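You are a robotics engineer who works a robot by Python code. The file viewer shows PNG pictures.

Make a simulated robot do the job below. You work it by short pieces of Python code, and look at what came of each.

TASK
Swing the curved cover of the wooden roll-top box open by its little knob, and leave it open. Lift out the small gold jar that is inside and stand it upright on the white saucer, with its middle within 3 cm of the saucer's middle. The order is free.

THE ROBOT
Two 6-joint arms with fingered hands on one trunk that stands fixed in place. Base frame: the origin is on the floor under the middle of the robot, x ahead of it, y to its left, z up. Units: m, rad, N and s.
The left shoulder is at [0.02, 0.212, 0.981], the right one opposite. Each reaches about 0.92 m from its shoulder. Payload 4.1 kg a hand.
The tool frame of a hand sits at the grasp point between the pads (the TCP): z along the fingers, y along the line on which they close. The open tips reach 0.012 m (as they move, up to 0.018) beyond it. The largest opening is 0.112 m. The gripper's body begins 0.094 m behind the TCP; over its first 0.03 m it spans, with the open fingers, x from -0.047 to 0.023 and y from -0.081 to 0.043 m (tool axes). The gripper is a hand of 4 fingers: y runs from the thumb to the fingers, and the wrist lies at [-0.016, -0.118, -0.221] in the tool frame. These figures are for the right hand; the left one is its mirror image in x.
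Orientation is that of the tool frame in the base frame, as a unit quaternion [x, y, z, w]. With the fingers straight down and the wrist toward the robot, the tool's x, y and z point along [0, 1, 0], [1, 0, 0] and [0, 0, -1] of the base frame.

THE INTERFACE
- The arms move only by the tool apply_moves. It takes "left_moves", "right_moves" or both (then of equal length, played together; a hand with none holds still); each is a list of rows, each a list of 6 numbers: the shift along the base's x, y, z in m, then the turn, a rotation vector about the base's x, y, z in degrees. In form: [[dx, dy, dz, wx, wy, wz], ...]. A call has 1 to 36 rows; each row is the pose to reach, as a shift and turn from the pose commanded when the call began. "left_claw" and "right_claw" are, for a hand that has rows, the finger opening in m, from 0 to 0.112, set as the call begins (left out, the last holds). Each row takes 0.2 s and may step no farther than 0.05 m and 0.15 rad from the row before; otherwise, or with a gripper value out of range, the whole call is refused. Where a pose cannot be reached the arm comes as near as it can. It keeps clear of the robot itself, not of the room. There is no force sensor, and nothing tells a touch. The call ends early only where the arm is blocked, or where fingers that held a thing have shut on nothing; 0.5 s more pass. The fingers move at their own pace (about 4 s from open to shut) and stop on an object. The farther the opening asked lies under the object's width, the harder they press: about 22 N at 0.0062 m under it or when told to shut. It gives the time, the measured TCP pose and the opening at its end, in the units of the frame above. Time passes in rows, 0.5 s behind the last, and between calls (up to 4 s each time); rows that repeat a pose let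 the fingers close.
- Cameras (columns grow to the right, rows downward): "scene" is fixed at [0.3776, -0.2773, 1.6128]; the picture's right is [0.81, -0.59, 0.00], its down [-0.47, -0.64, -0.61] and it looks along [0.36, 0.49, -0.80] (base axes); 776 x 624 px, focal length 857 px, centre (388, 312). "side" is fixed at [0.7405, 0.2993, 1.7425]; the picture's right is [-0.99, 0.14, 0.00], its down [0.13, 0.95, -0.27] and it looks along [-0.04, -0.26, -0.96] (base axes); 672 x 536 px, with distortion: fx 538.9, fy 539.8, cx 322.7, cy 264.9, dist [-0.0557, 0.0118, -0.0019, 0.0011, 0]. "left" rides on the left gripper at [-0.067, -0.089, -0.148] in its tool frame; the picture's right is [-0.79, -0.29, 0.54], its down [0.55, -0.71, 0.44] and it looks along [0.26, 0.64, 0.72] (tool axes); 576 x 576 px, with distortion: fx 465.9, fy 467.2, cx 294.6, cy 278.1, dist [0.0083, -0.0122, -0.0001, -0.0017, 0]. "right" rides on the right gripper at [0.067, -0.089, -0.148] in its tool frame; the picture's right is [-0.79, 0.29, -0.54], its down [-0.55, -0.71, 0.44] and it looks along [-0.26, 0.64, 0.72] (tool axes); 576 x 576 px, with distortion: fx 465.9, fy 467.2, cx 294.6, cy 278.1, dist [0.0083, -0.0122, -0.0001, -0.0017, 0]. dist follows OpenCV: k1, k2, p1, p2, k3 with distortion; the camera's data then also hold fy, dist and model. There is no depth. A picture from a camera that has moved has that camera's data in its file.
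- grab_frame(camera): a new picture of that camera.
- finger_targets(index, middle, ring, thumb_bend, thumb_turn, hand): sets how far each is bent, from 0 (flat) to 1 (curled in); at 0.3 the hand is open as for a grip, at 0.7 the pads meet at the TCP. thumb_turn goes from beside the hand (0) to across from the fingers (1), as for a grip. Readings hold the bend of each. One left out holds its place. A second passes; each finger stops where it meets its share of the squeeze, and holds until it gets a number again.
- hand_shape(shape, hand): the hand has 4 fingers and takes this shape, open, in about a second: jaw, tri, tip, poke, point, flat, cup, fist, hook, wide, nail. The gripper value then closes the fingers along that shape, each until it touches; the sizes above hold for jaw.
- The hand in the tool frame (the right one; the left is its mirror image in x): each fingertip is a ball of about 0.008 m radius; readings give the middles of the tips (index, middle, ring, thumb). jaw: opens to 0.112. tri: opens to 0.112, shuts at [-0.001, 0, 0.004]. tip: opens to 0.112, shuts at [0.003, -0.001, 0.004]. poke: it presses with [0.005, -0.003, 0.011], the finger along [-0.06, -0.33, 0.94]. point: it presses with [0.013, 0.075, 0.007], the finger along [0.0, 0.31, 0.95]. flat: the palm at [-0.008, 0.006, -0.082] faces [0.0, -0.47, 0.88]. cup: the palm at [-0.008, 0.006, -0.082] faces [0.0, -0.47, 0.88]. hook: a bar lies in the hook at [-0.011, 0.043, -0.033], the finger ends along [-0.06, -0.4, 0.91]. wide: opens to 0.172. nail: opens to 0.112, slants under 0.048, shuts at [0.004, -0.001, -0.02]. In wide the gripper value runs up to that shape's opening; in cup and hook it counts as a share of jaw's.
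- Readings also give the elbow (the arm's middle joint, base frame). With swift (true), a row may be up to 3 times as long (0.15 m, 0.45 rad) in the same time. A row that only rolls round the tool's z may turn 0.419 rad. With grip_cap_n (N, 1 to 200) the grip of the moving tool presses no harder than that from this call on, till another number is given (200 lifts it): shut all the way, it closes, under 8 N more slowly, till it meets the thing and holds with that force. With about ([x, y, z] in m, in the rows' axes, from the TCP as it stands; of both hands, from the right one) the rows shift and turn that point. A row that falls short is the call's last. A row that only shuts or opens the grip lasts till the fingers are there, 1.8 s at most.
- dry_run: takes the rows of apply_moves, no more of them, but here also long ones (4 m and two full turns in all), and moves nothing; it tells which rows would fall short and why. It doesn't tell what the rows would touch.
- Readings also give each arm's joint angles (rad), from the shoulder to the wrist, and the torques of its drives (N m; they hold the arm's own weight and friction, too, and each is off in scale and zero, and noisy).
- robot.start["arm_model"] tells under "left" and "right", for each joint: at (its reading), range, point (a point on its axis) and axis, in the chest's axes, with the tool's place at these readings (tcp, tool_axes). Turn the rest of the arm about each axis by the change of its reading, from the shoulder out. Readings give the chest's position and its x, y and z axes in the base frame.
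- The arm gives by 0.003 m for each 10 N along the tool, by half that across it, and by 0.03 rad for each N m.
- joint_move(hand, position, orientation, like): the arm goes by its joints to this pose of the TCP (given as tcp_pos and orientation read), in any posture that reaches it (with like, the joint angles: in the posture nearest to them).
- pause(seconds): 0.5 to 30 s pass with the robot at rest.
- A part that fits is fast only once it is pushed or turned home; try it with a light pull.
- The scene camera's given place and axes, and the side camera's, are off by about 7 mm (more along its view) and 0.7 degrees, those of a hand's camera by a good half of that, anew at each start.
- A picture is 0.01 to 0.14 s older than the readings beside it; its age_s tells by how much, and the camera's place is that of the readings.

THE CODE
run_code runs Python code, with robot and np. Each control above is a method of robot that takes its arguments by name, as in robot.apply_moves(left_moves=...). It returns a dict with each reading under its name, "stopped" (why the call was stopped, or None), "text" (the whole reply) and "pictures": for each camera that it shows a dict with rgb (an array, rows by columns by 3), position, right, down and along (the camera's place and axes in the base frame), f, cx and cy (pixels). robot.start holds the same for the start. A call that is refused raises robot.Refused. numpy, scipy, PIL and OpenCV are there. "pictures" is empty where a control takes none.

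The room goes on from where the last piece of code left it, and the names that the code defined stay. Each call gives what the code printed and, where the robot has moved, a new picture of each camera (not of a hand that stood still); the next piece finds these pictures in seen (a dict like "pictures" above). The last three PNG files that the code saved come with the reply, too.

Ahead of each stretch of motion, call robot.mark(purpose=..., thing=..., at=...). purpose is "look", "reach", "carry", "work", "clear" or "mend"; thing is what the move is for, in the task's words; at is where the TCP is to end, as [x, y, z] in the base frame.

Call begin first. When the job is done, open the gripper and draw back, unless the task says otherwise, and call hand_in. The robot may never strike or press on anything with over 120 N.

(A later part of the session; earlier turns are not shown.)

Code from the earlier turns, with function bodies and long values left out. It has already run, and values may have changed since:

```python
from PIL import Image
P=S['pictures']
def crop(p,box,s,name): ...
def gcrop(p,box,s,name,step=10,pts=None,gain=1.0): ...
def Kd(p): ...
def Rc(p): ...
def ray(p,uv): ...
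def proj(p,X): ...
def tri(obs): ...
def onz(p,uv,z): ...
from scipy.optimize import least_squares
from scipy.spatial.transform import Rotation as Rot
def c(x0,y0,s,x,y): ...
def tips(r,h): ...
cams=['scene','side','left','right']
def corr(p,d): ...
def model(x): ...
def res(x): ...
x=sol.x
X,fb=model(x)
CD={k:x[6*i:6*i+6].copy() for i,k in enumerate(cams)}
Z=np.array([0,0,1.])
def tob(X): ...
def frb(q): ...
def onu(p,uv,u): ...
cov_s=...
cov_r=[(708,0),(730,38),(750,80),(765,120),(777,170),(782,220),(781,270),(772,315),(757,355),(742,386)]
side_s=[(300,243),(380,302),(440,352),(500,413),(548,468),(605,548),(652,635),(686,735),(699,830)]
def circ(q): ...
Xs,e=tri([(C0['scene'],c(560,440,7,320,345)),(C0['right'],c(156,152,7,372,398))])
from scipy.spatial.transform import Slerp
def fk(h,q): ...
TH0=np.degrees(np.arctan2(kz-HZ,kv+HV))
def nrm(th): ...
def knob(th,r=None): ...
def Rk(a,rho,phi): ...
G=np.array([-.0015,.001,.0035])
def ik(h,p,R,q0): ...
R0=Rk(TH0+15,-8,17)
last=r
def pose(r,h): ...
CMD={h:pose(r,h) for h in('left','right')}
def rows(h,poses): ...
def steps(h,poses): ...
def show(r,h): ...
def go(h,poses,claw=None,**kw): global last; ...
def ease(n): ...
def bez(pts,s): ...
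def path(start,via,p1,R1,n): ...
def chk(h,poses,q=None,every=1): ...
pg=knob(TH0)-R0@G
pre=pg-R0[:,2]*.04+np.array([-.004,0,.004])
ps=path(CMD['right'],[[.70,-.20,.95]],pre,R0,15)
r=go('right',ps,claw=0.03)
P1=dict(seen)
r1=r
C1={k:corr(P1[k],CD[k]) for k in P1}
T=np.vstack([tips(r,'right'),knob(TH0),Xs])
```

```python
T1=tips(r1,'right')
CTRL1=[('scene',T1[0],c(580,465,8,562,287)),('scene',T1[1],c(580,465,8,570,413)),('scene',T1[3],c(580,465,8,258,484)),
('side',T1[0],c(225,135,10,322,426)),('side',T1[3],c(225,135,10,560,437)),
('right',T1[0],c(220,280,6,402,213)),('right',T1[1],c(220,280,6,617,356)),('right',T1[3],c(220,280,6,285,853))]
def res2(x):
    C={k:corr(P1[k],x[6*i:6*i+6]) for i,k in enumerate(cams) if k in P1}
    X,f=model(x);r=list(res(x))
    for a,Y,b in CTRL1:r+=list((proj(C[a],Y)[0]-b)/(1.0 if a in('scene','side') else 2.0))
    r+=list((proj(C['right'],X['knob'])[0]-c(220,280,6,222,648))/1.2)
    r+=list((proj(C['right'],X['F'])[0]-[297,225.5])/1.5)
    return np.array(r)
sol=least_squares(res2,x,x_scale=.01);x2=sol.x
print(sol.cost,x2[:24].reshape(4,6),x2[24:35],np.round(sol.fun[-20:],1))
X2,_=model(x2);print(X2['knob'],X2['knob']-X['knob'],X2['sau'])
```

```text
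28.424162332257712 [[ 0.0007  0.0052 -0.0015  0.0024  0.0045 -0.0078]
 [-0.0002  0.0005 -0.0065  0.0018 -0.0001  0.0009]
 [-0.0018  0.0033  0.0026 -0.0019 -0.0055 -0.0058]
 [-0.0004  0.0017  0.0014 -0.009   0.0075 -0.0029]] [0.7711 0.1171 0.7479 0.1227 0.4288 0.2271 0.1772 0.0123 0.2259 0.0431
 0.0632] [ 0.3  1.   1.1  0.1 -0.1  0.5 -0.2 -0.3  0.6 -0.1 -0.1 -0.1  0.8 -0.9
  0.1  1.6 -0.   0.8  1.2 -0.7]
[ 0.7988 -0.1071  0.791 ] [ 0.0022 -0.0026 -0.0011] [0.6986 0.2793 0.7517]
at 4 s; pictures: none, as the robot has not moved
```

```python
x=x2;X,fb=model(x)
ox,oy,zt,yaw,L,Dp,H,tw,kv,kz,tv=x[24:35]
U=np.array([np.cos(yaw),np.sin(yaw),0]);V=np.array([-U[1],U[0],0]);O=np.array([ox,oy,zt]);B=np.array([U,V,Z]).T
CD={k:x[6*i:6*i+6].copy() for i,k in enumerate(cams)}
C0={k:corr(P[k],CD[k]) for k in cams};C1={k:corr(P1[k],CD[k]) for k in P1}
q1=np.array([onu(C0['scene'],c(560,150,4,*a),L/2-tw-.001) for a in cov_s]);q2=np.array([onu(C0['right'],c(0,0,3,*a),L/2-tw-.001) for a in cov_r])
q3=np.array([onu(C0['scene'],c(560,150,4,*a),L/2) for a in side_s])
q5=np.array([onu(C1['right'],a,L/2-tw-.001) for a in [(20,137),(55,124),(85,120),(115,121),(147,127),(176,137),(203,149),(227,163),(249,180),(266,200),(280,219)]]);print(q5)
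for q in (q1,q2,q3[1:],q5):print(circ(q))
HV,HZ=-0.0632,0.012
KR=np.hypot(kv+HV,kz-HZ);TH0=np.degrees(np.arctan2(kz-HZ,kv+HV));print(KR,TH0)
for rho in(-8,-15,-22):
  for d in (4,9,14):
    for phi in (14,16,18):
        R=Rk(TH0+d,rho,phi);p=knob(TH0)-R@np.array([-.0015,0,.0055]);q,e=ik('right',p,R,r1['right_joint angles'])
        print(rho,d,phi,'n in tool',nrm(TH0)@R,np.round(q,2),round(e,4),tob(p+R@[-.047,.022,-.03]))
```

```text
[[ 0.2011 -0.0759  0.1646]
 [ 0.2011 -0.1066  0.16  ]
 [ 0.2011 -0.1285  0.1522]
 [ 0.2011 -0.1475  0.1416]
 [ 0.2011 -0.1656  0.1273]
 [ 0.2011 -0.1801  0.1114]
 [ 0.2011 -0.1928  0.0943]
 [ 0.2011 -0.203   0.0762]
 [ 0.2011 -0.2108  0.0559]
 [ 0.2011 -0.214   0.034 ]
 [ 0.2011 -0.2156  0.0127]]
(array([-0.0679,  0.0165,  0.1477]), np.float64(0.0009108586376856409))
(array([-0.0592,  0.0079,  0.1587]), np.float64(0.00065898223236599))
(array([-0.0635,  0.012 ,  0.1669]), np.float64(0.0005285397210031961))
(array([-0.066 ,  0.0159,  0.1495]), np.float64(0.0007136452367714763))
0.16564041852087136 10.83631311575078
-8 4 14 n in tool [-0.0691  0.2508 -0.9656] [ 0.17  1.44  0.    0.44  1.17  0.76 -0.34] 0.0076 [ 0.0063 -0.2763  0.0081]
-8 4 16 n in tool [-0.0691  0.2843 -0.9562] [ 0.17  1.44  0.    0.44  1.19  0.74 -0.36] 0.0026 [ 0.0049 -0.2767  0.0083]
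-8 4 18 n in tool [-0.0691  0.3175 -0.9457] [ 0.17  1.42  0.    0.49  1.24  0.71 -0.41] 0.0 [ 0.0035 -0.277   0.0086]
-8 9 14 n in tool [-0.1549  0.2601 -0.9531] [ 0.15  1.42  0.    0.44  1.08  0.73 -0.32] 0.0042 [ 0.0063 -0.2792  0.0126]
-8 9 16 n in tool [-0.1549  0.2932 -0.9434] [ 0.15  1.42  0.    0.46  1.11  0.7  -0.35] 0.0 [ 0.0049 -0.2795  0.0129]
-8 9 18 n in tool [-0.1549  0.3259 -0.9326] [ 0.15  1.38  0.    0.55  1.19  0.65 -0.45] 0.0 [ 0.0035 -0.2798  0.0132]
-8 14 14 n in tool [-0.2396  0.2674 -0.9333] [ 0.12  1.41  0.    0.44  0.98  0.7  -0.3 ] 0.0007 [ 0.0063 -0.2816  0.0173]
-8 14 16 n in tool [-0.2396  0.2998 -0.9234] [ 0.13  1.37  0.    0.52  1.06  0.64 -0.38] 0.0 [ 0.0049 -0.2819  0.0177]
-8 14 18 n in tool [-0.2396  0.3319 -0.9124] [ 0.13  1.34  0.    0.6   1.14  0.59 -0.48] 0.0 [ 0.0035 -0.2822  0.018 ]
-15 4 14 n in tool [-0.0674  0.2589 -0.9636] [ 0.14  1.42  0.    0.44  1.01  0.73 -0.12] 0.0049 [ 0.0005 -0.2764  0.0076]
-15 4 16 n in tool [-0.0674  0.2923 -0.9539] [ 0.14  1.42  0.    0.45  1.02  0.71 -0.13] 0.0 [-0.0008 -0.2767  0.0081]
-15 4 18 n in tool [-0.0674  0.3254 -0.9432] [ 0.14  1.38  0.    0.54  1.09  0.64 -0.22] 0.0 [-0.0022 -0.277   0.0086]
-15 9 14 n in tool [-0.1511  0.2782 -0.9486] [ 0.12  1.4   0.    0.44  0.91  0.7  -0.09] 0.0013 [ 0.0005 -0.2793  0.0122]
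-15 9 16 n in tool [-0.1511  0.3112 -0.9383] [ 0.11  1.37  0.    0.51  0.96  0.64 -0.16] 0.0 [-0.0008 -0.2796  0.0127]
-15 9 18 n in tool [-0.1511  0.3437 -0.9268] [ 0.11  1.34  0.    0.6   1.03  0.58 -0.23] 0.0 [-0.0022 -0.2798  0.0131]
-15 14 14 n in tool [-0.2337  0.2955 -0.9263] [ 0.09  1.37  0.    0.49  0.83  0.65 -0.09] 0.0 [ 0.0005 -0.2818  0.017 ]
-15 14 16 n in tool [-0.2337  0.3276 -0.9154] [ 0.09  1.34  0.    0.58  0.89  0.58 -0.16] 0.0 [-0.0008 -0.2821  0.0175]
-15 14 18 n in tool [-0.2337  0.3594 -0.9035] [ 0.09  1.31  0.    0.65  0.96  0.52 -0.24] 0.0 [-0.0022 -0.2822  0.018 ]
-22 4 14 n in tool [-0.0647  0.2667 -0.9616] [0.11 1.4  0.   0.44 0.84 0.71 0.11] 0.0039 [-0.0052 -0.2764  0.0079]
-22 4 16 n in tool [-0.0647  0.3001 -0.9517] [0.1  1.39 0.   0.47 0.85 0.68 0.09] 0.0 [-0.0065 -0.2766  0.0085]
-22 4 18 n in tool [-0.0647  0.3331 -0.9407] [0.1  1.35 0.   0.56 0.9  0.61 0.03] 0.0 [-0.0078 -0.2769  0.0091]
-22 9 14 n in tool [-0.145   0.2958 -0.9442] [0.08 1.39 0.   0.44 0.73 0.69 0.14] 0.0003 [-0.0052 -0.2792  0.0125]
-22 9 16 n in tool [-0.145   0.3286 -0.9333] [0.08 1.35 0.   0.54 0.78 0.61 0.09] 0.0 [-0.0065 -0.2795  0.0131]
-22 9 18 n in tool [-0.145   0.3609 -0.9212] [0.07 1.32 0.   0.62 0.82 0.54 0.04] 0.0 [-0.0078 -0.2796  0.0137]
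-22 14 14 n in tool [-0.2243  0.3227 -0.9195] [0.06 1.35 0.   0.51 0.65 0.63 0.15] 0.0 [-0.0052 -0.2817  0.0172]
-22 14 16 n in tool [-0.2243  0.3546 -0.9077] [0.05 1.31 0.   0.6  0.69 0.55 0.1 ] 0.0 [-0.0065 -0.2819  0.0179]
-22 14 18 n in tool [-0.2243  0.386  -0.8948] [0.04 1.29 0.   0.68 0.73 0.47 0.06] 0.0 [-0.0078 -0.282   0.0185]
at 4 s; pictures: none, as the robot has not moved
```

```python
G=np.array([-.0015,-.0005,.0065])
R0=Rk(TH0+14,-8,17);pg=knob(TH0)-R0@G
off=np.array([.001,.0008,-.0012])
ps=path(CMD['right'],[],pg+off,R0,6)
print(robot.dry_run(right_moves=rows('right',ps))['text'])
r=go('right',ps,claw=0.026)
def views(r,extra=[],bs=(560,445,680,545),bd=(225,155,310,240)):
    Pn={k:robot.grab_frame(camera=k)['pictures'][k] for k in('right','scene','side')}
    Cn={k:corr(Pn[k],CD[k]) for k in Pn}
    T=np.vstack([tips(r,'right')]+list(extra))
    gcrop(Pn['right'],(220,280,380,470),5,'a.png',20,pts=proj(Cn['right'],T),gain=1.4)
    for k,n,h,s in(('scene','b.png',60,7),('side','c.png',42,10)):
        m=proj(Cn[k],np.array(r['right_tcp_pos']))[0].astype(int)
        gcrop(Pn[k],(m[0]-h,m[1]-h,m[0]+h,m[1]+h),s,n,20,pts=proj(Cn[k],T),gain=1.3)
    return Cn
C2=views(r,[knob(TH0)])
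p,R=pose(r,'right');print('knob in tool',(knob(TH0)-p)@R)
```

```text
every row is in reach
right fingertips at the last pose, as now bent (base frame): [[0.822, -0.109, 0.8], [0.82, -0.117, 0.783], [0.767, -0.158, 0.79], [0.776, -0.103, 0.793]]
t 5.9 stopped None tcp [ 0.8002 -0.1141  0.7959] err [ 0.001  -0.0026  0.0019] rot err [-0.065  -0.1563  0.0538] w 0.0259
 tips [[0.0086, 0.0202, 0.0037], [-0.0104, 0.0207, 0.0036], [-0.0265, -0.0211, -0.0446], [-0.0002, -0.0221, 0.0033]] [0.6, 0.61, 0.94, 0.61, 1.0]
 q [0.129, 1.363, 0.0, 0.543, 1.084, 0.628, -0.417] tau [-12.26, -21.4, -0.23, -5.65, 0.81, 0.71, 0.12]
knob in tool [-0.0015 -0.0028  0.008 ]
at 6 s; pictures: scene, right, side, a.png, b.png, c.png
```

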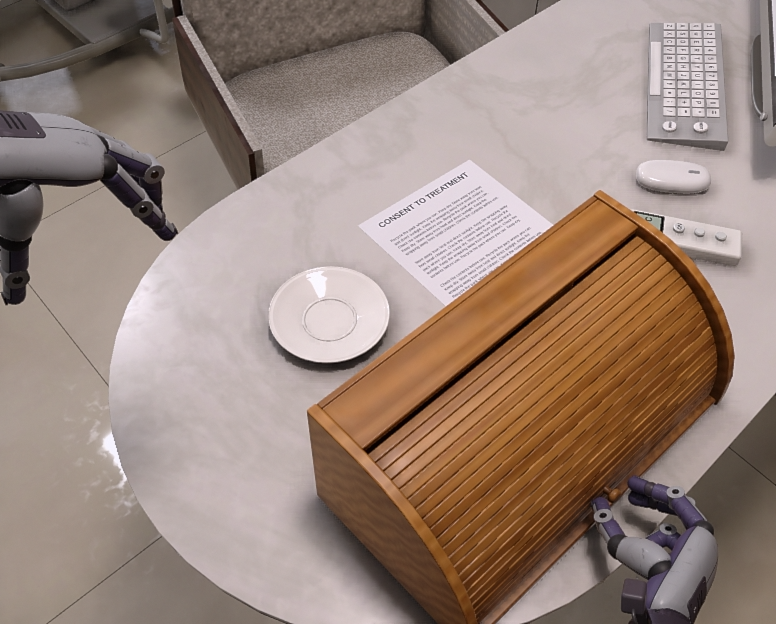

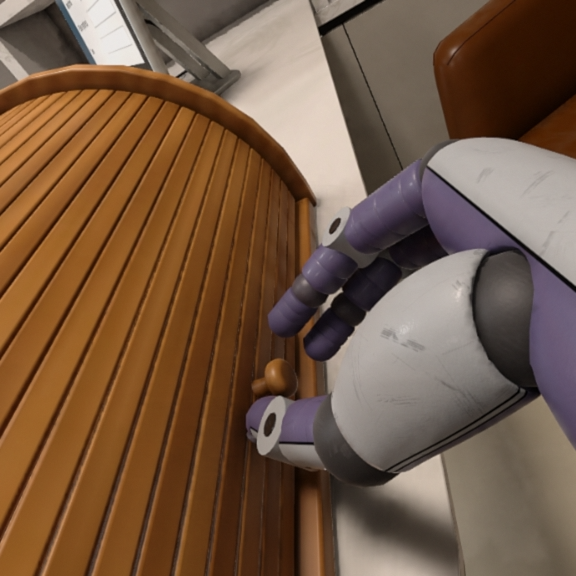

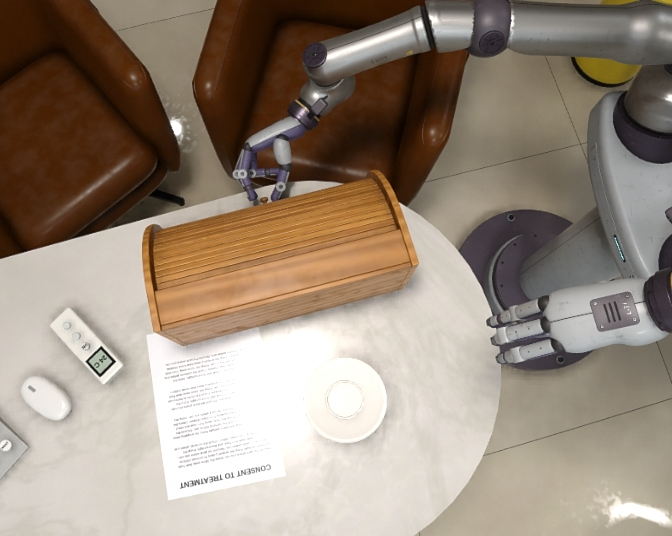

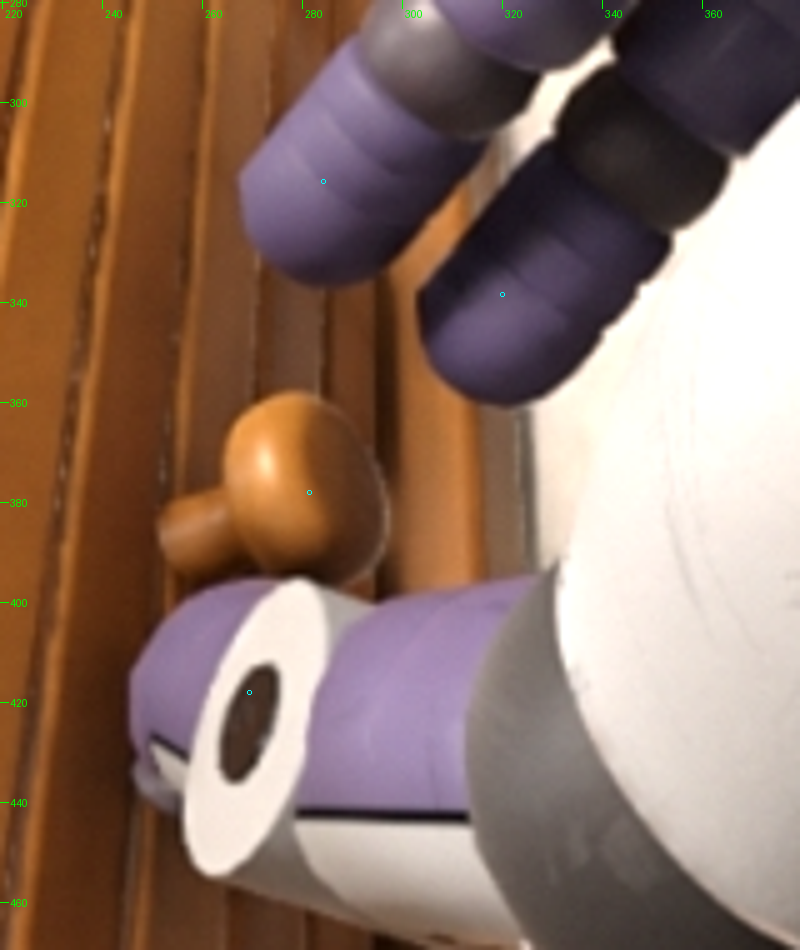

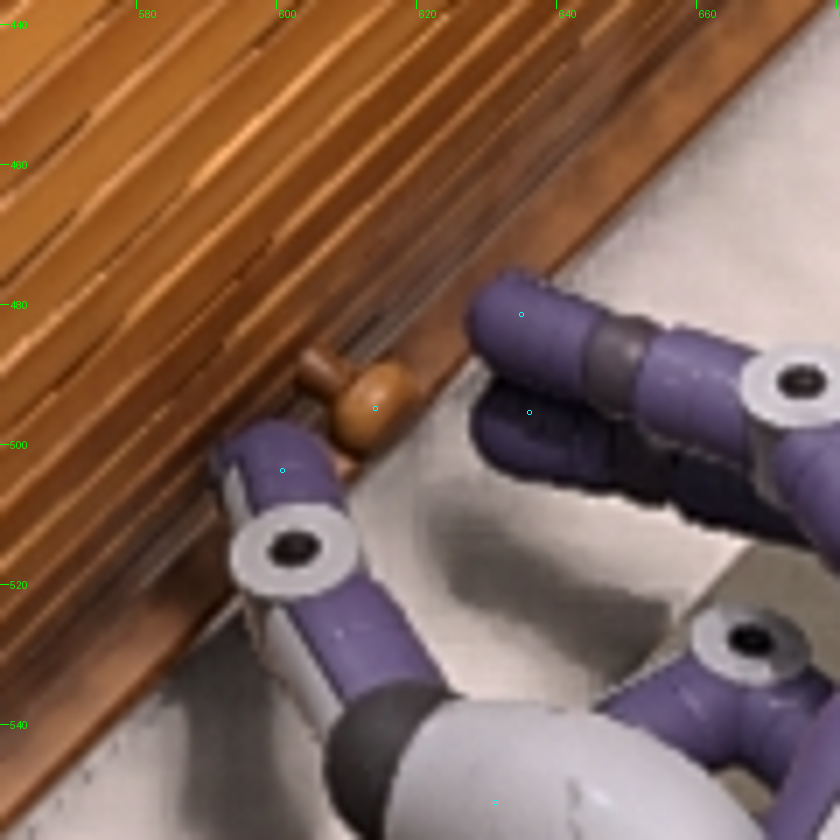

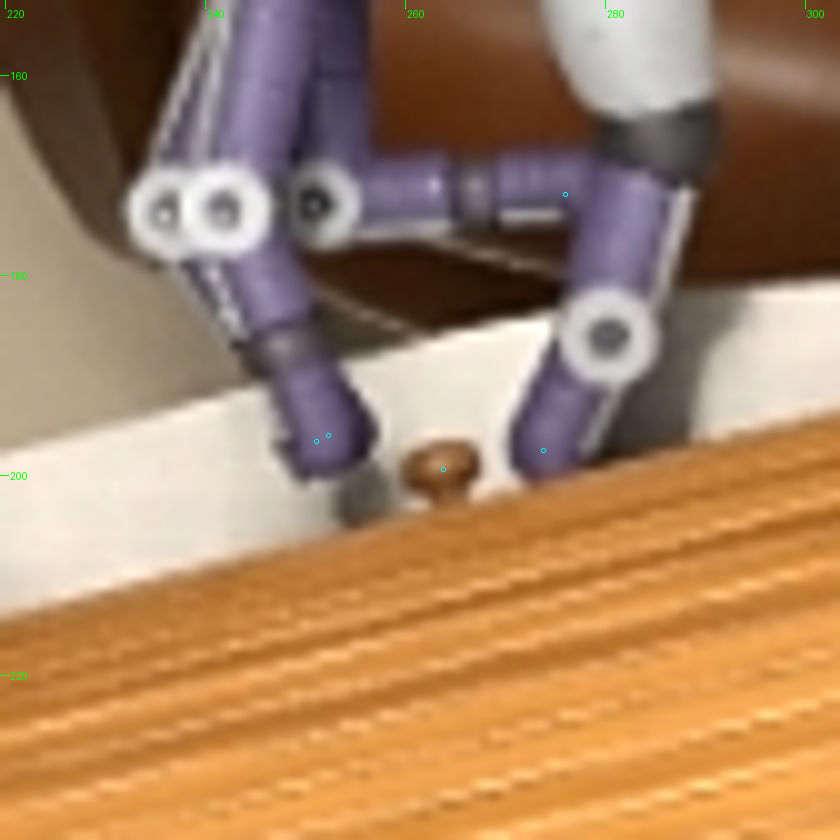

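```python
p1=CMD['right'][0]+R0@np.array([0,-.002,.0032])
r=go('right',[(p1,R0)],claw=0.021)
p,R=pose(r,'right');print('knob in tool',(knob(TH0)-p)@R)
r=go('right',[(p1,R0)],claw=0.0,grip_cap_n=14)
C2=views(r,[knob(TH0)])
p,R=pose(r,'right');print('knob in tool',(knob(TH0)-p)@R)
```

```text
t 6.6 stopped None tcp [ 0.7962 -0.1074  0.7921] err [-0.0016  0.0008 -0.0005] rot err [ 0.0536 -0.0908  0.3846] w 0.0228
 tips [[0.0065, 0.0141, 0.0028], [-0.0109, 0.0132, 0.0014], [-0.0268, -0.024, -0.0497], [0.001, -0.0108, -0.0007]] [0.67, 0.68, 0.96, 0.64, 1.0]
 q [0.127, 1.358, 0.0, 0.571, 1.11, 0.618, -0.447] tau [-10.5, -24.12, -0.44, -6.77, 0.98, -0.39, 0.08]
knob in tool [-0.0006  0.0024  0.0012]
t 7.3 stopped None tcp [ 0.7961 -0.1095  0.7935] err [-0.0017 -0.0013  0.0009] rot err [-0.0268 -0.2036  0.1153] w 0.0159
 tips [[0.0069, 0.0131, 0.0023], [-0.011, 0.0109, 0.0012], [-0.0273, -0.024, -0.0613], [0.0003, -0.0109, 0.0013]] [0.67, 0.69, 1.0, 0.65, 1.0]
 q [0.127, 1.356, 0.0, 0.572, 1.11, 0.616, -0.449] tau [-10.98, -23.23, -0.25, -6.03, 0.95, 0.0, 0.06]
knob in tool [-0.001   0.0021  0.0037]
at 7 s; pictures: scene, right, side, a.png, b.png, c.png
```

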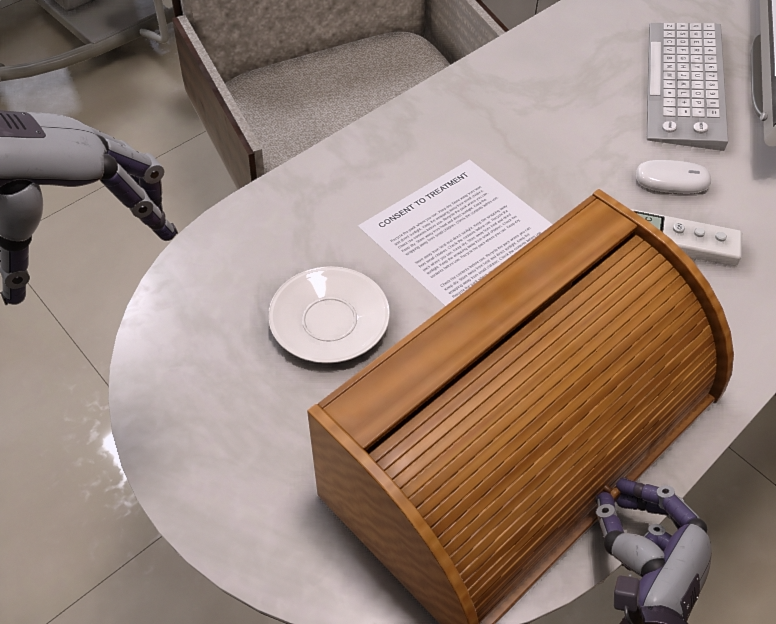

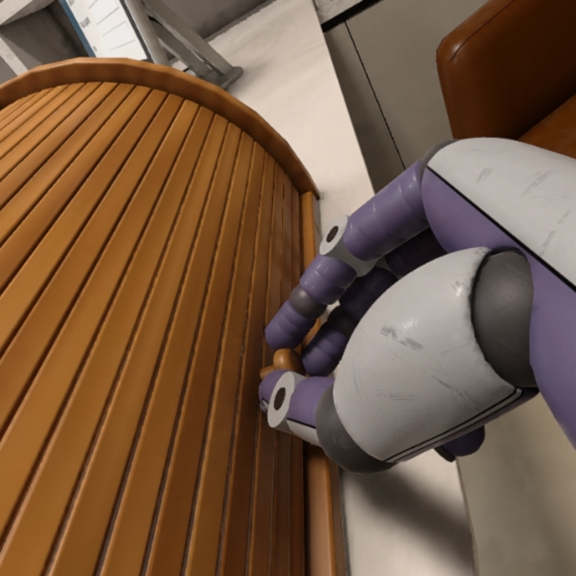

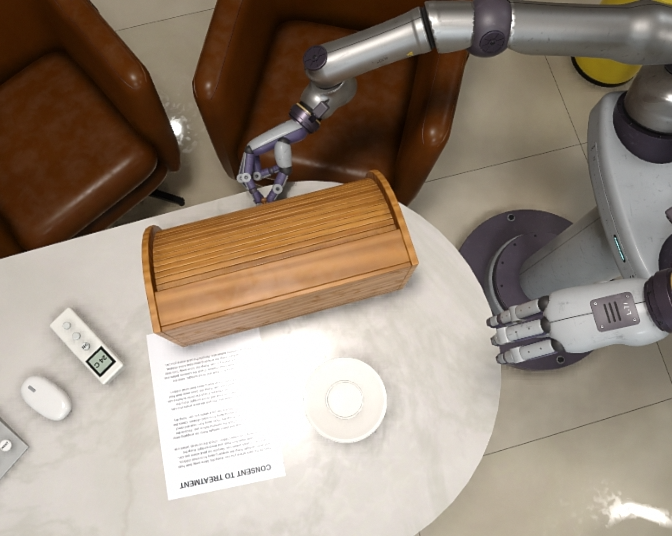

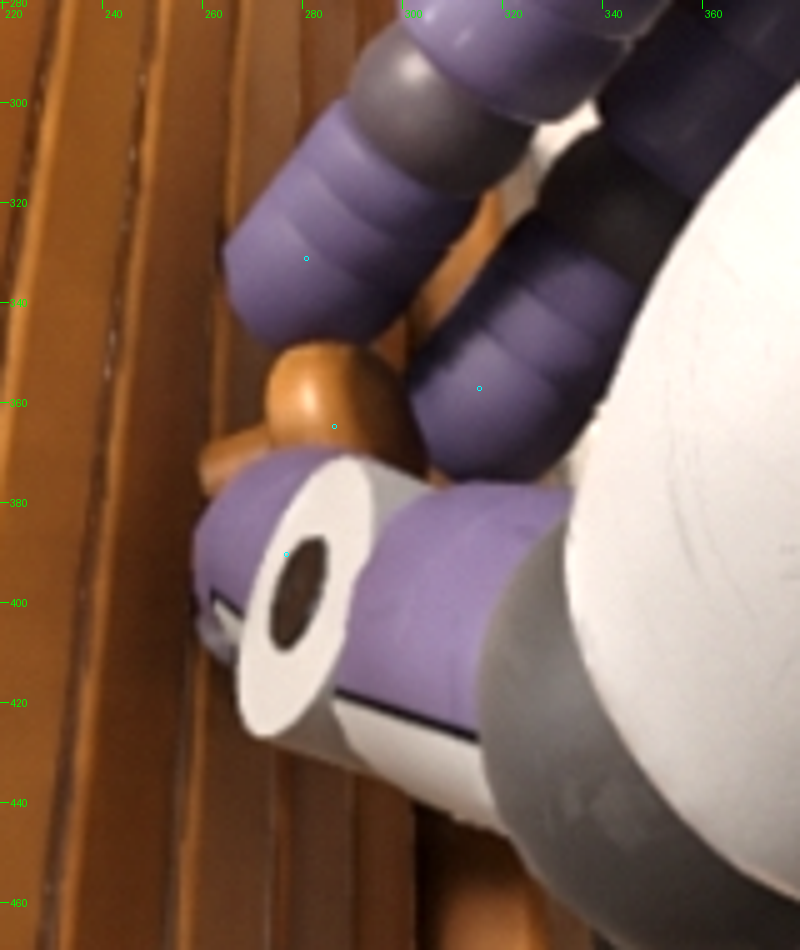

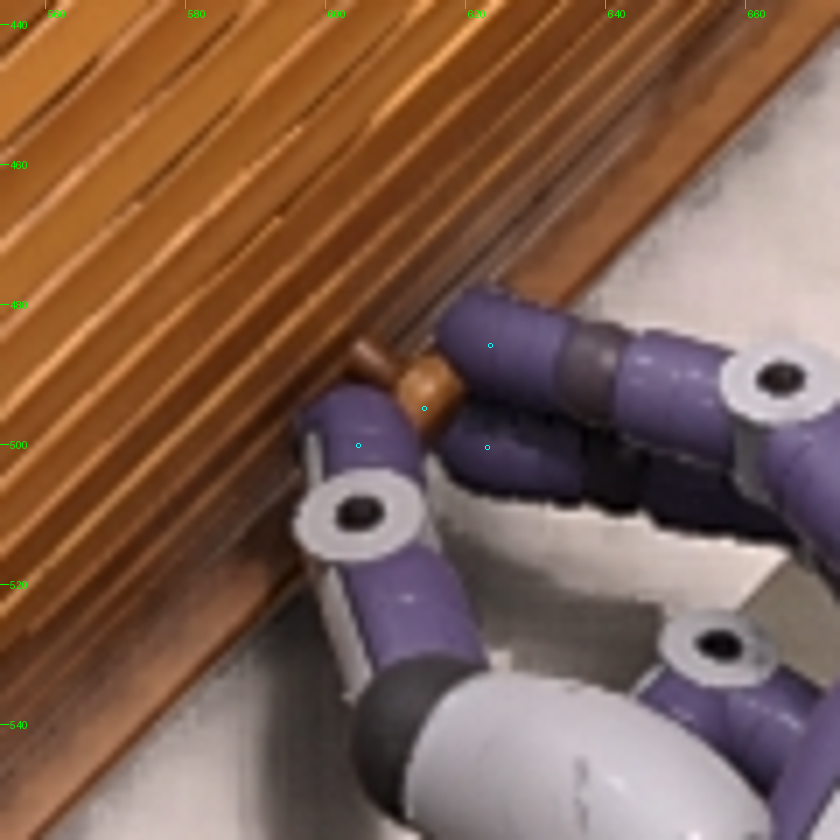

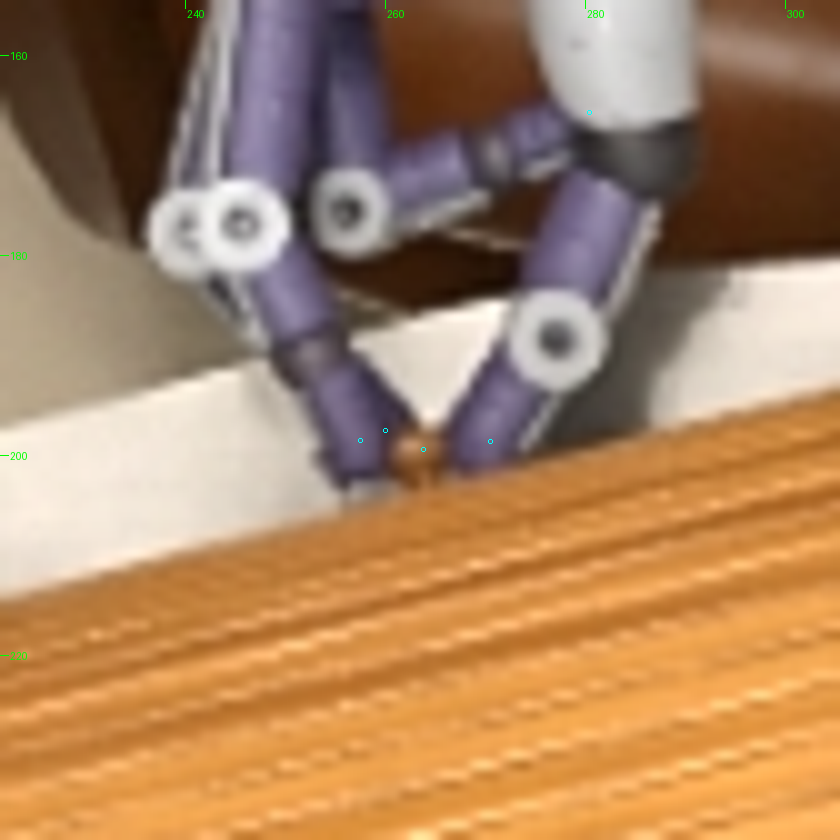

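```python
r_g=r;Pg={k:robot.grab_frame(camera=k)['pictures'][k] for k in('right','scene','side')}
O=O+V*0.0012
Gc=(knob(TH0)-CMD['right'][0])@CMD['right'][1];print(Gc)
def arcpose(th,dd=-5,dp=-3,dr=0):
    s=(th-TH0)/(84-TH0)
    R=Rk(th+14+dd*s,-8,17+dp*s);return knob(th,KR+dr)-R@Gc,R
for dd,dp in((0,0),(-5,-4)):
    print(dd,dp);chk('right',[arcpose(t,dd,dp) for t in np.linspace(TH0,84,13)])
```

```text
[-0.0004  0.0003  0.0029]
0 0
0 [-0.0011 -0.2281  0.0447] [ 0.12  1.36  0.    0.56  1.1   0.61 -0.44] 0.0 wr [ 0.6401 -0.2861  0.8747]
1 [-0.0011 -0.2237  0.0621] [ 0.08  1.28  0.    0.66  1.02  0.53 -0.43] 0.0 wr [ 0.6384 -0.2722  0.9082]
2 [-0.0011 -0.2175  0.0788] [ 0.02  1.22  0.    0.74  0.9   0.44 -0.39] 0.0 wr [ 0.6363 -0.2548  0.9401]
3 [-0.0011 -0.2095  0.0948] [-0.04  1.17  0.    0.81  0.72  0.35 -0.28] 0.0 wr [ 0.6337 -0.2342  0.97  ]
4 [-0.0011 -0.1999  0.1099] [-0.1   1.12  0.    0.89  0.46  0.26 -0.08] 0.0 wr [ 0.6308 -0.2105  0.9974]
5 [-0.0011 -0.1887  0.1239] [-0.17  1.08  0.    1.03 -0.01  0.14  0.33] 0.0 wr [ 0.6275 -0.1841  1.0222]
6 [-0.0011 -0.1761  0.1366] [-0.19  1.06  0.    1.17 -0.81  0.09  1.06] 0.0067 wr [ 0.6319 -0.1602  1.0478]
7 [-0.0011 -0.1623  0.1479] [-0.14  1.02  0.    1.27 -1.95  0.12  2.09] 0.0 wr [ 0.6201 -0.1243  1.0625]
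8 [-0.0011 -0.1473  0.1576] [-0.23  1.03  0.    1.26 -1.72  0.24  1.83] 0.0 wr [ 0.616  -0.0915  1.0777]
9 [-0.0011 -0.1313  0.1657] [-0.3   1.05  0.    1.22 -1.61  0.35  1.67] 0.0 wr [ 0.6118 -0.0572  1.0893]
10 [-0.0011 -0.1146  0.1721] [-0.36  1.08  0.    1.16 -1.54  0.46  1.55] 0.0 wr [ 0.6075 -0.022   1.0971]
11 [-0.0011 -0.0973  0.1766] [-0.42  1.13  0.    1.09 -1.5   0.57  1.45] 0.0 wr [0.603  0.0139 1.1012]
12 [-0.0011 -0.0796  0.1793] [-0.47  1.19  0.    0.99 -1.47  0.68  1.34] 0.0 wr [0.5986 0.05   1.1014]
-5 -4
0 [-0.0011 -0.2281  0.0447] [ 0.12  1.36  0.    0.56  1.1   0.61 -0.44] 0.0 wr [ 0.6401 -0.2861  0.8747]
1 [-0.0011 -0.2237  0.0621] [ 0.08  1.29  0.    0.64  1.01  0.54 -0.42] 0.0 wr [ 0.6396 -0.2737  0.9076]
2 [-0.001  -0.2175  0.0788] [ 0.03  1.23  0.    0.71  0.88  0.47 -0.36] 0.0 wr [ 0.6388 -0.258   0.9391]
3 [-0.001  -0.2096  0.0948] [-0.03  1.18  0.    0.78  0.72  0.39 -0.26] 0.0 wr [ 0.6375 -0.2391  0.969 ]
4 [-0.001  -0.2     0.1099] [-0.09  1.14  0.    0.84  0.49  0.32 -0.09] 0.0 wr [ 0.6358 -0.2172  0.9968]
5 [-0.001  -0.1888  0.1238] [-0.15  1.1   0.    0.93  0.17  0.25  0.17] 0.0 wr [ 0.6338 -0.1925  1.0223]
6 [-0.001  -0.1763  0.1366] [-0.2   1.07  0.    1.06 -0.34  0.17  0.63] 0.0 wr [ 0.6315 -0.1653  1.0452]
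7 [-0.001  -0.1624  0.1479] [-0.2   1.04  0.    1.22 -1.22  0.12  1.43] 0.0 wr [ 0.6289 -0.1358  1.0652]
8 [-0.001  -0.1475  0.1576] [-0.26  1.05  0.    1.18 -1.22  0.23  1.39] 0.0 wr [ 0.6261 -0.1042  1.0822]
9 [-0.0009 -0.1315  0.1658] [-0.31  1.07  0.    1.13 -1.21  0.34  1.34] 0.0 wr [ 0.6231 -0.0711  1.0959]
10 [-0.0009 -0.1148  0.1722] [-0.37  1.1   0.    1.06 -1.2   0.46  1.28] 0.0 wr [ 0.62   -0.0365  1.1061]
11 [-0.0009 -0.0976  0.1767] [-0.42  1.15  0.    0.96 -1.19  0.57  1.2 ] 0.0 wr [ 0.6167 -0.0011  1.1128]
12 [-0.0009 -0.0799  0.1795] [-0.48  1.23  0.    0.83 -1.17  0.69  1.1 ] 0.0 wr [0.6134 0.035  1.1158]
at 7 s; pictures: none, as the robot has not moved
```

```python
def arcpose(th,dr=0):
    s=(th-TH0)/(84-TH0);w=min(1,(th-TH0)/42);w=np.sin(w*np.pi/2)
    R=Rk(th+14-6*s,-8+4*s*s,17-6.5*w);return knob(th,KR+dr)-R@Gc,R
allp=[arcpose(t) for t in np.linspace(TH0,84,19)]
chk('right',allp)
print(robot.dry_run(right_moves=rows('right',allp))['text'])
```

```text
0 [-0.0011 -0.2281  0.0447] [ 0.12  1.36  0.    0.56  1.1   0.61 -0.44] 0.0 wr [ 0.6401 -0.2861  0.8747]
1 [-0.001  -0.2254  0.0563] [ 0.1   1.32  0.    0.59  1.01  0.59 -0.39] 0.0 wr [ 0.6425 -0.2803  0.8974]
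2 [-0.001  -0.2219  0.0677] [ 0.06  1.29  0.    0.62  0.92  0.56 -0.34] 0.0 wr [ 0.6447 -0.2728  0.9197]
3 [-0.0009 -0.2176  0.0788] [ 0.03  1.26  0.    0.64  0.81  0.53 -0.28] 0.0 wr [ 0.6465 -0.2636  0.9415]
4 [-0.0009 -0.2125  0.0896] [-0.01  1.23  0.    0.67  0.69  0.51 -0.21] 0.0 wr [ 0.648  -0.2528  0.9627]
5 [-0.0009 -0.2066  0.1   ] [-0.04  1.2   0.    0.69  0.57  0.49 -0.12] 0.0 wr [ 0.649  -0.2403  0.983 ]
6 [-0.0008 -0.2001  0.1099] [-0.08  1.18  0.    0.72  0.44  0.46 -0.03] 0.0 wr [ 0.6495 -0.2263  1.0023]
7 [-0.0008 -0.1928  0.1193] [-0.12  1.16  0.    0.75  0.29  0.44  0.07] 0.0 wr [ 0.6494 -0.2107  1.0204]
8 [-0.0008 -0.1849  0.1283] [-0.16  1.15  0.    0.78  0.14  0.42  0.18] 0.0 wr [ 0.6487 -0.1937  1.0373]
9 [-0.0008 -0.1764  0.1366] [-0.19  1.13  0.    0.82 -0.02  0.41  0.3 ] 0.0 wr [ 0.6474 -0.1755  1.0527]
10 [-0.0008 -0.1673  0.1443] [-0.23  1.12  0.    0.86 -0.19  0.39  0.44] 0.0 wr [ 0.6454 -0.1561  1.0665]
11 [-0.0008 -0.1576  0.1513] [-0.26  1.11  0.    0.9  -0.37  0.38  0.58] 0.0 wr [ 0.6429 -0.1358  1.0787]
12 [-0.0008 -0.1476  0.1577] [-0.29  1.11  0.    0.92 -0.54  0.39  0.71] 0.0 wr [ 0.6403 -0.1147  1.0895]
13 [-0.0008 -0.137   0.1633] [-0.32  1.11  0.    0.93 -0.67  0.42  0.81] 0.0 wr [ 0.6376 -0.0931  1.0989]
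14 [-0.0008 -0.1261  0.1681] [-0.35  1.13  0.    0.92 -0.78  0.46  0.87] 0.0 wr [ 0.6349 -0.0709  1.1068]
15 [-0.0008 -0.1149  0.1722] [-0.38  1.15  0.    0.89 -0.85  0.51  0.9 ] 0.0 wr [ 0.6321 -0.0484  1.1133]
16 [-0.0008 -0.1035  0.1755] [-0.41  1.17  0.    0.84 -0.9   0.57  0.9 ] 0.0 wr [ 0.6293 -0.0255  1.1182]
17 [-0.0008 -0.0918  0.1779] [-0.44  1.21  0.    0.78 -0.93  0.64  0.88] 0.0 wr [ 0.6264 -0.0024  1.1216]
18 [-0.0008 -0.08    0.1795] [-0.47  1.27  0.    0.67 -0.94  0.72  0.83] 0.0 wr [0.6236 0.0209 1.1235]
every row is in reach
right fingertips at the last pose, as now bent (base frame): [[0.792, 0.046, 0.927], [0.791, 0.028, 0.928], [0.746, 0.012, 0.984], [0.768, 0.038, 0.925]]
at 7 s; pictures: scene, side
```

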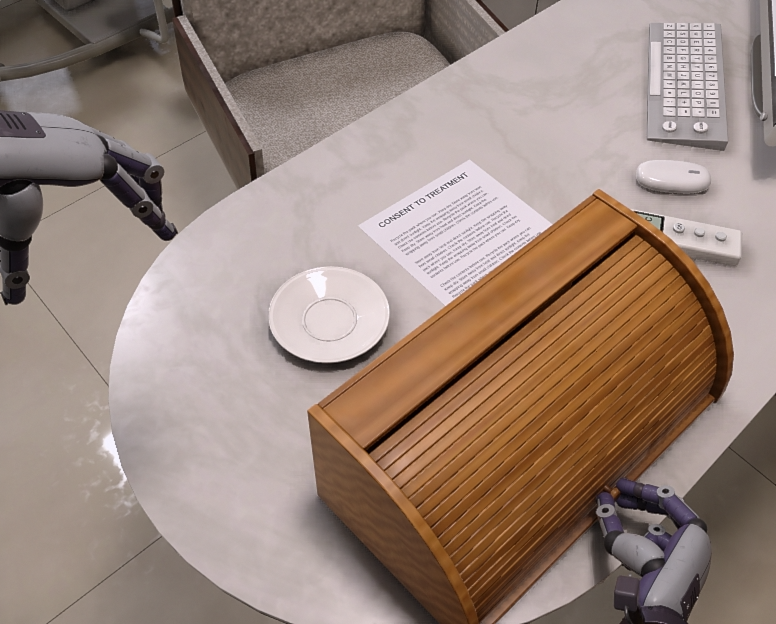

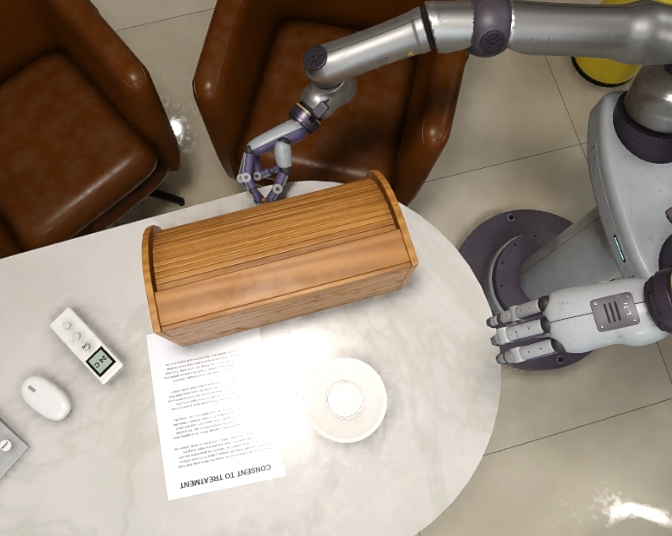

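```python
robot.mark(purpose='work',thing='curved cover of the roll-top box, by its knob',at=list(map(float,arcpose(82)[0])))
r=go('right',[arcpose(TH0+(31-TH0)*s) for s in ease(10)])
C2=views(r,[knob(31)])
```

```text
t 9.3 stopped stopped in row 8 (right hand): the held thing left the tool; the commanded pose is now the measured one tcp [ 0.7937 -0.0929  0.8363] err [-0.0017 -0.0058 -0.0112] rot err [ 3.7815  0.2171 -0.6602] w 0.0
 tips [[0.0066, 0.0068, 0.0041], [-0.0105, 0.0053, 0.0055], [-0.0272, -0.0211, -0.0449], [-0.0001, -0.0059, 0.0033]] [0.7, 0.71, 0.94, 0.7, 1.0]
 q [-0.003, 1.222, 0.0, 0.682, 0.703, 0.506, -0.213] tau [-9.46, -23.5, -0.31, -6.11, 0.05, -0.37, 0.11]
time_s: 9.3
left_tcp_pos: [0.4505, 0.23, 1.0846]
left_orientation: [0.697, 0.717, 0.001, -0.001]
left_width: 0.1114
left_shape: jaw
left_bend: [0.3, 0.3, 0.3, 0.3, 0.97]
left_fingertips: [[-0.013, 0.0633, 0.0043], [0.0106, 0.0641, 0.004], [0.0349, 0.0644, 0.0001], [0.0007, -0.0643, 0.0017]]
left_joint angles: [-0.389, -0.009, 0.0, 2.058, -0.829, 0.74, 0.833]
left_joint torques: [-2.81, -6.68, 0.12, -7.23, -1.22, -0.65, 0.08]
left_elbow: [0.05, 0.3311, 1.337]
right_tcp_pos: [0.7937, -0.0929, 0.8363]
right_orientation: [0.679, 0.6, 0.331, -0.262]
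right_width: 0.0
right_shape: tri
right_bend: [0.7, 0.71, 0.94, 0.7, 1.0]
right_fingertips: [[0.0066, 0.0068, 0.0041], [-0.0105, 0.0053, 0.0055], [-0.0272, -0.0211, -0.0449], [-0.0001, -0.0059, 0.0033]]
right_joint angles: [-0.003, 1.222, 0.0, 0.682, 0.703, 0.506, -0.213]
right_joint torques: [-9.46, -23.5, -0.31, -6.11, 0.05, -0.37, 0.11]
right_elbow: [0.3804, -0.2444, 1.0666]
right joints allow a turn about the tool's z of: [0.698, -0.524]
chest position: [0.0003, 0.0007, 0.9798]
chest axes: [[1.0, 0.0, 0.0], [0.0, 1.0, -0.0001], [0.0, 0.0001, 1.0]]
stopped in row 8 (right hand): the held thing left the tool; the commanded pose is now the measured one
at 9 s; pictures: scene, right, side, a.png, b.png, c.png
```

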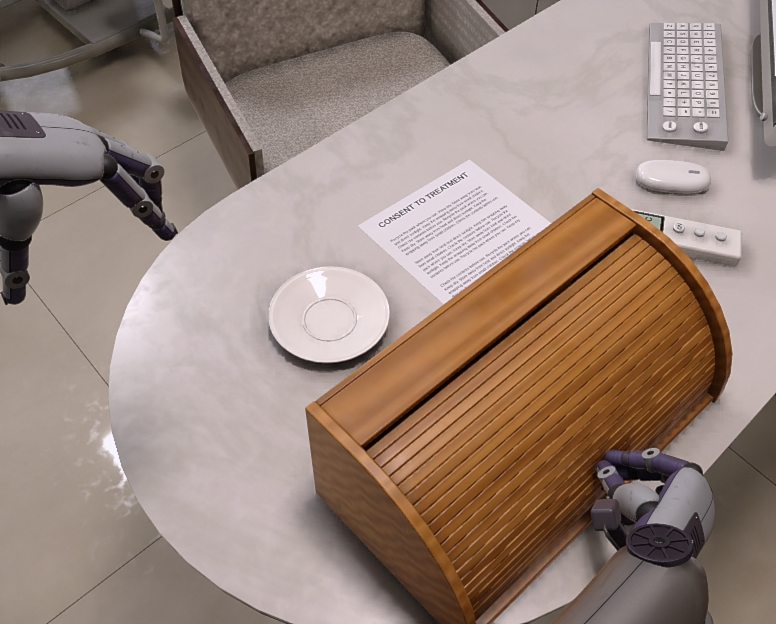

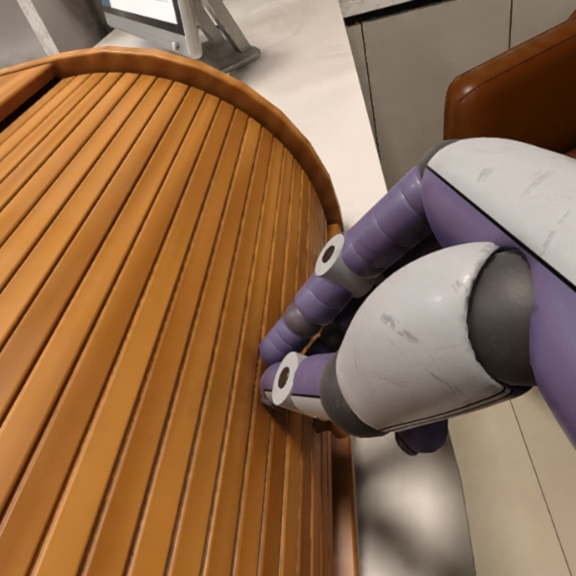

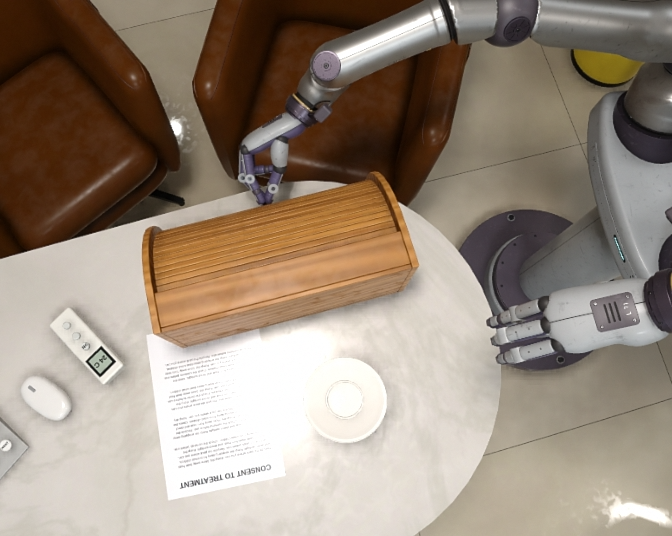

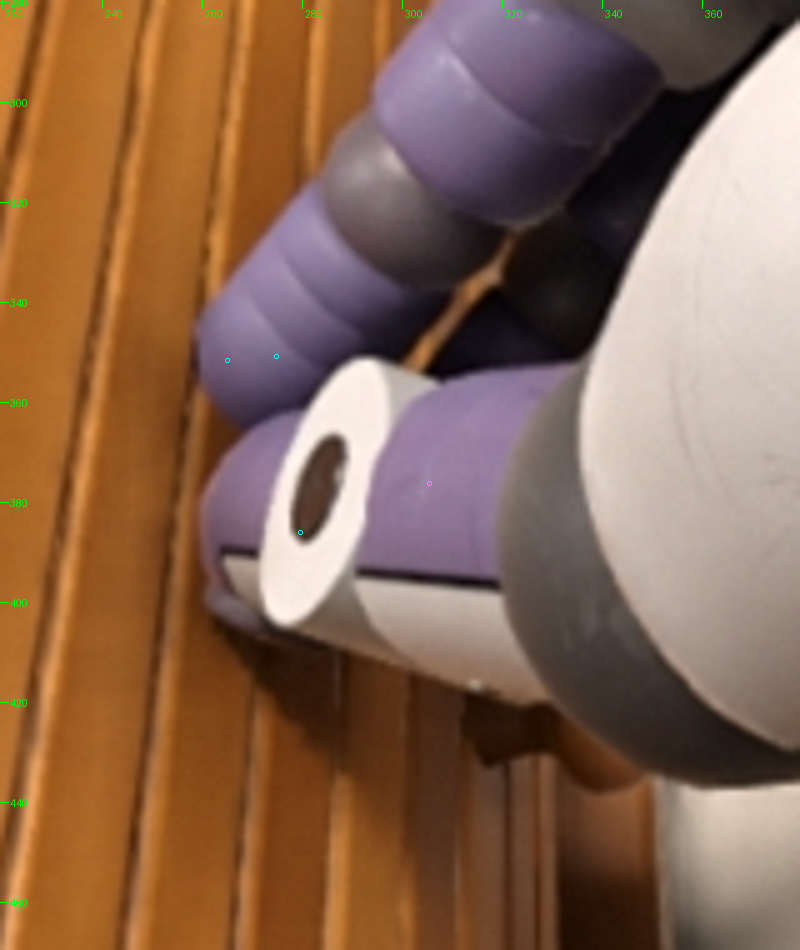

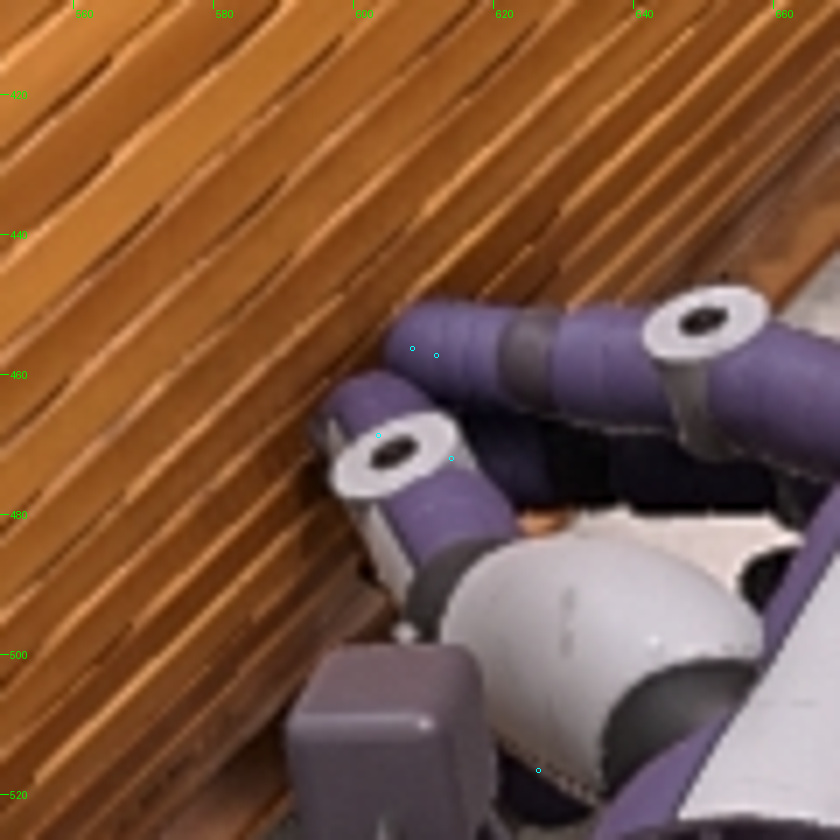

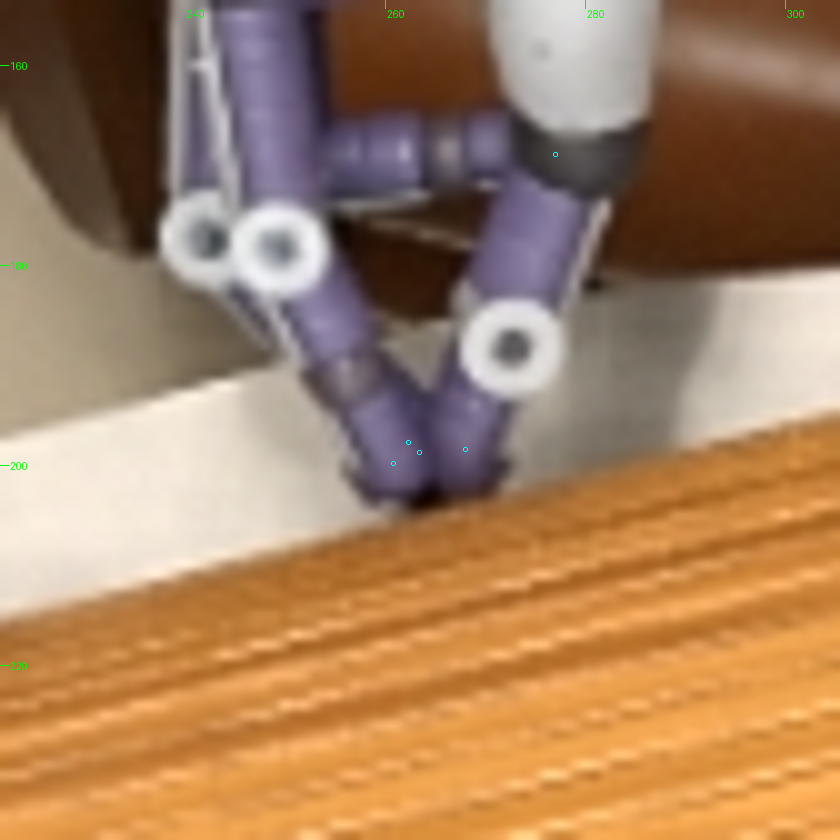

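```python
CMD['right']=pose(r,'right')
P3={k:robot.grab_frame(camera=k)['pictures'][k] for k in cams};C3={k:corr(P3[k],CD[k]) for k in cams}
def side_by(ims,name):
    W=sum(i.width for i in ims);Hh=max(i.height for i in ims);o=Image.new('RGB',(W,Hh));x_=0
    for i in ims:o.paste(i,(x_,0));x_+=i.width
    o.save(name)
side_by([gcrop(p,(580,180,745,420),4,None,20) for p in(P1['scene'],P3['scene'])],'a.png')
side_by([gcrop(p,(300,395,520,624),3.5,None,20) for p in(P1['scene'],P3['scene'])],'b.png')
gcrop(P3['right'],(260,380,400,520),6,'c.png',20,gain=1.8,pts=proj(C3['right'],[knob(TH0),knob(TH0,.154)]))
print(onu(C3['right'],(318,426),0))
```

```text
[ 0.     -0.2141  0.0415]
at 9 s; pictures: a.png, b.png, c.png
```

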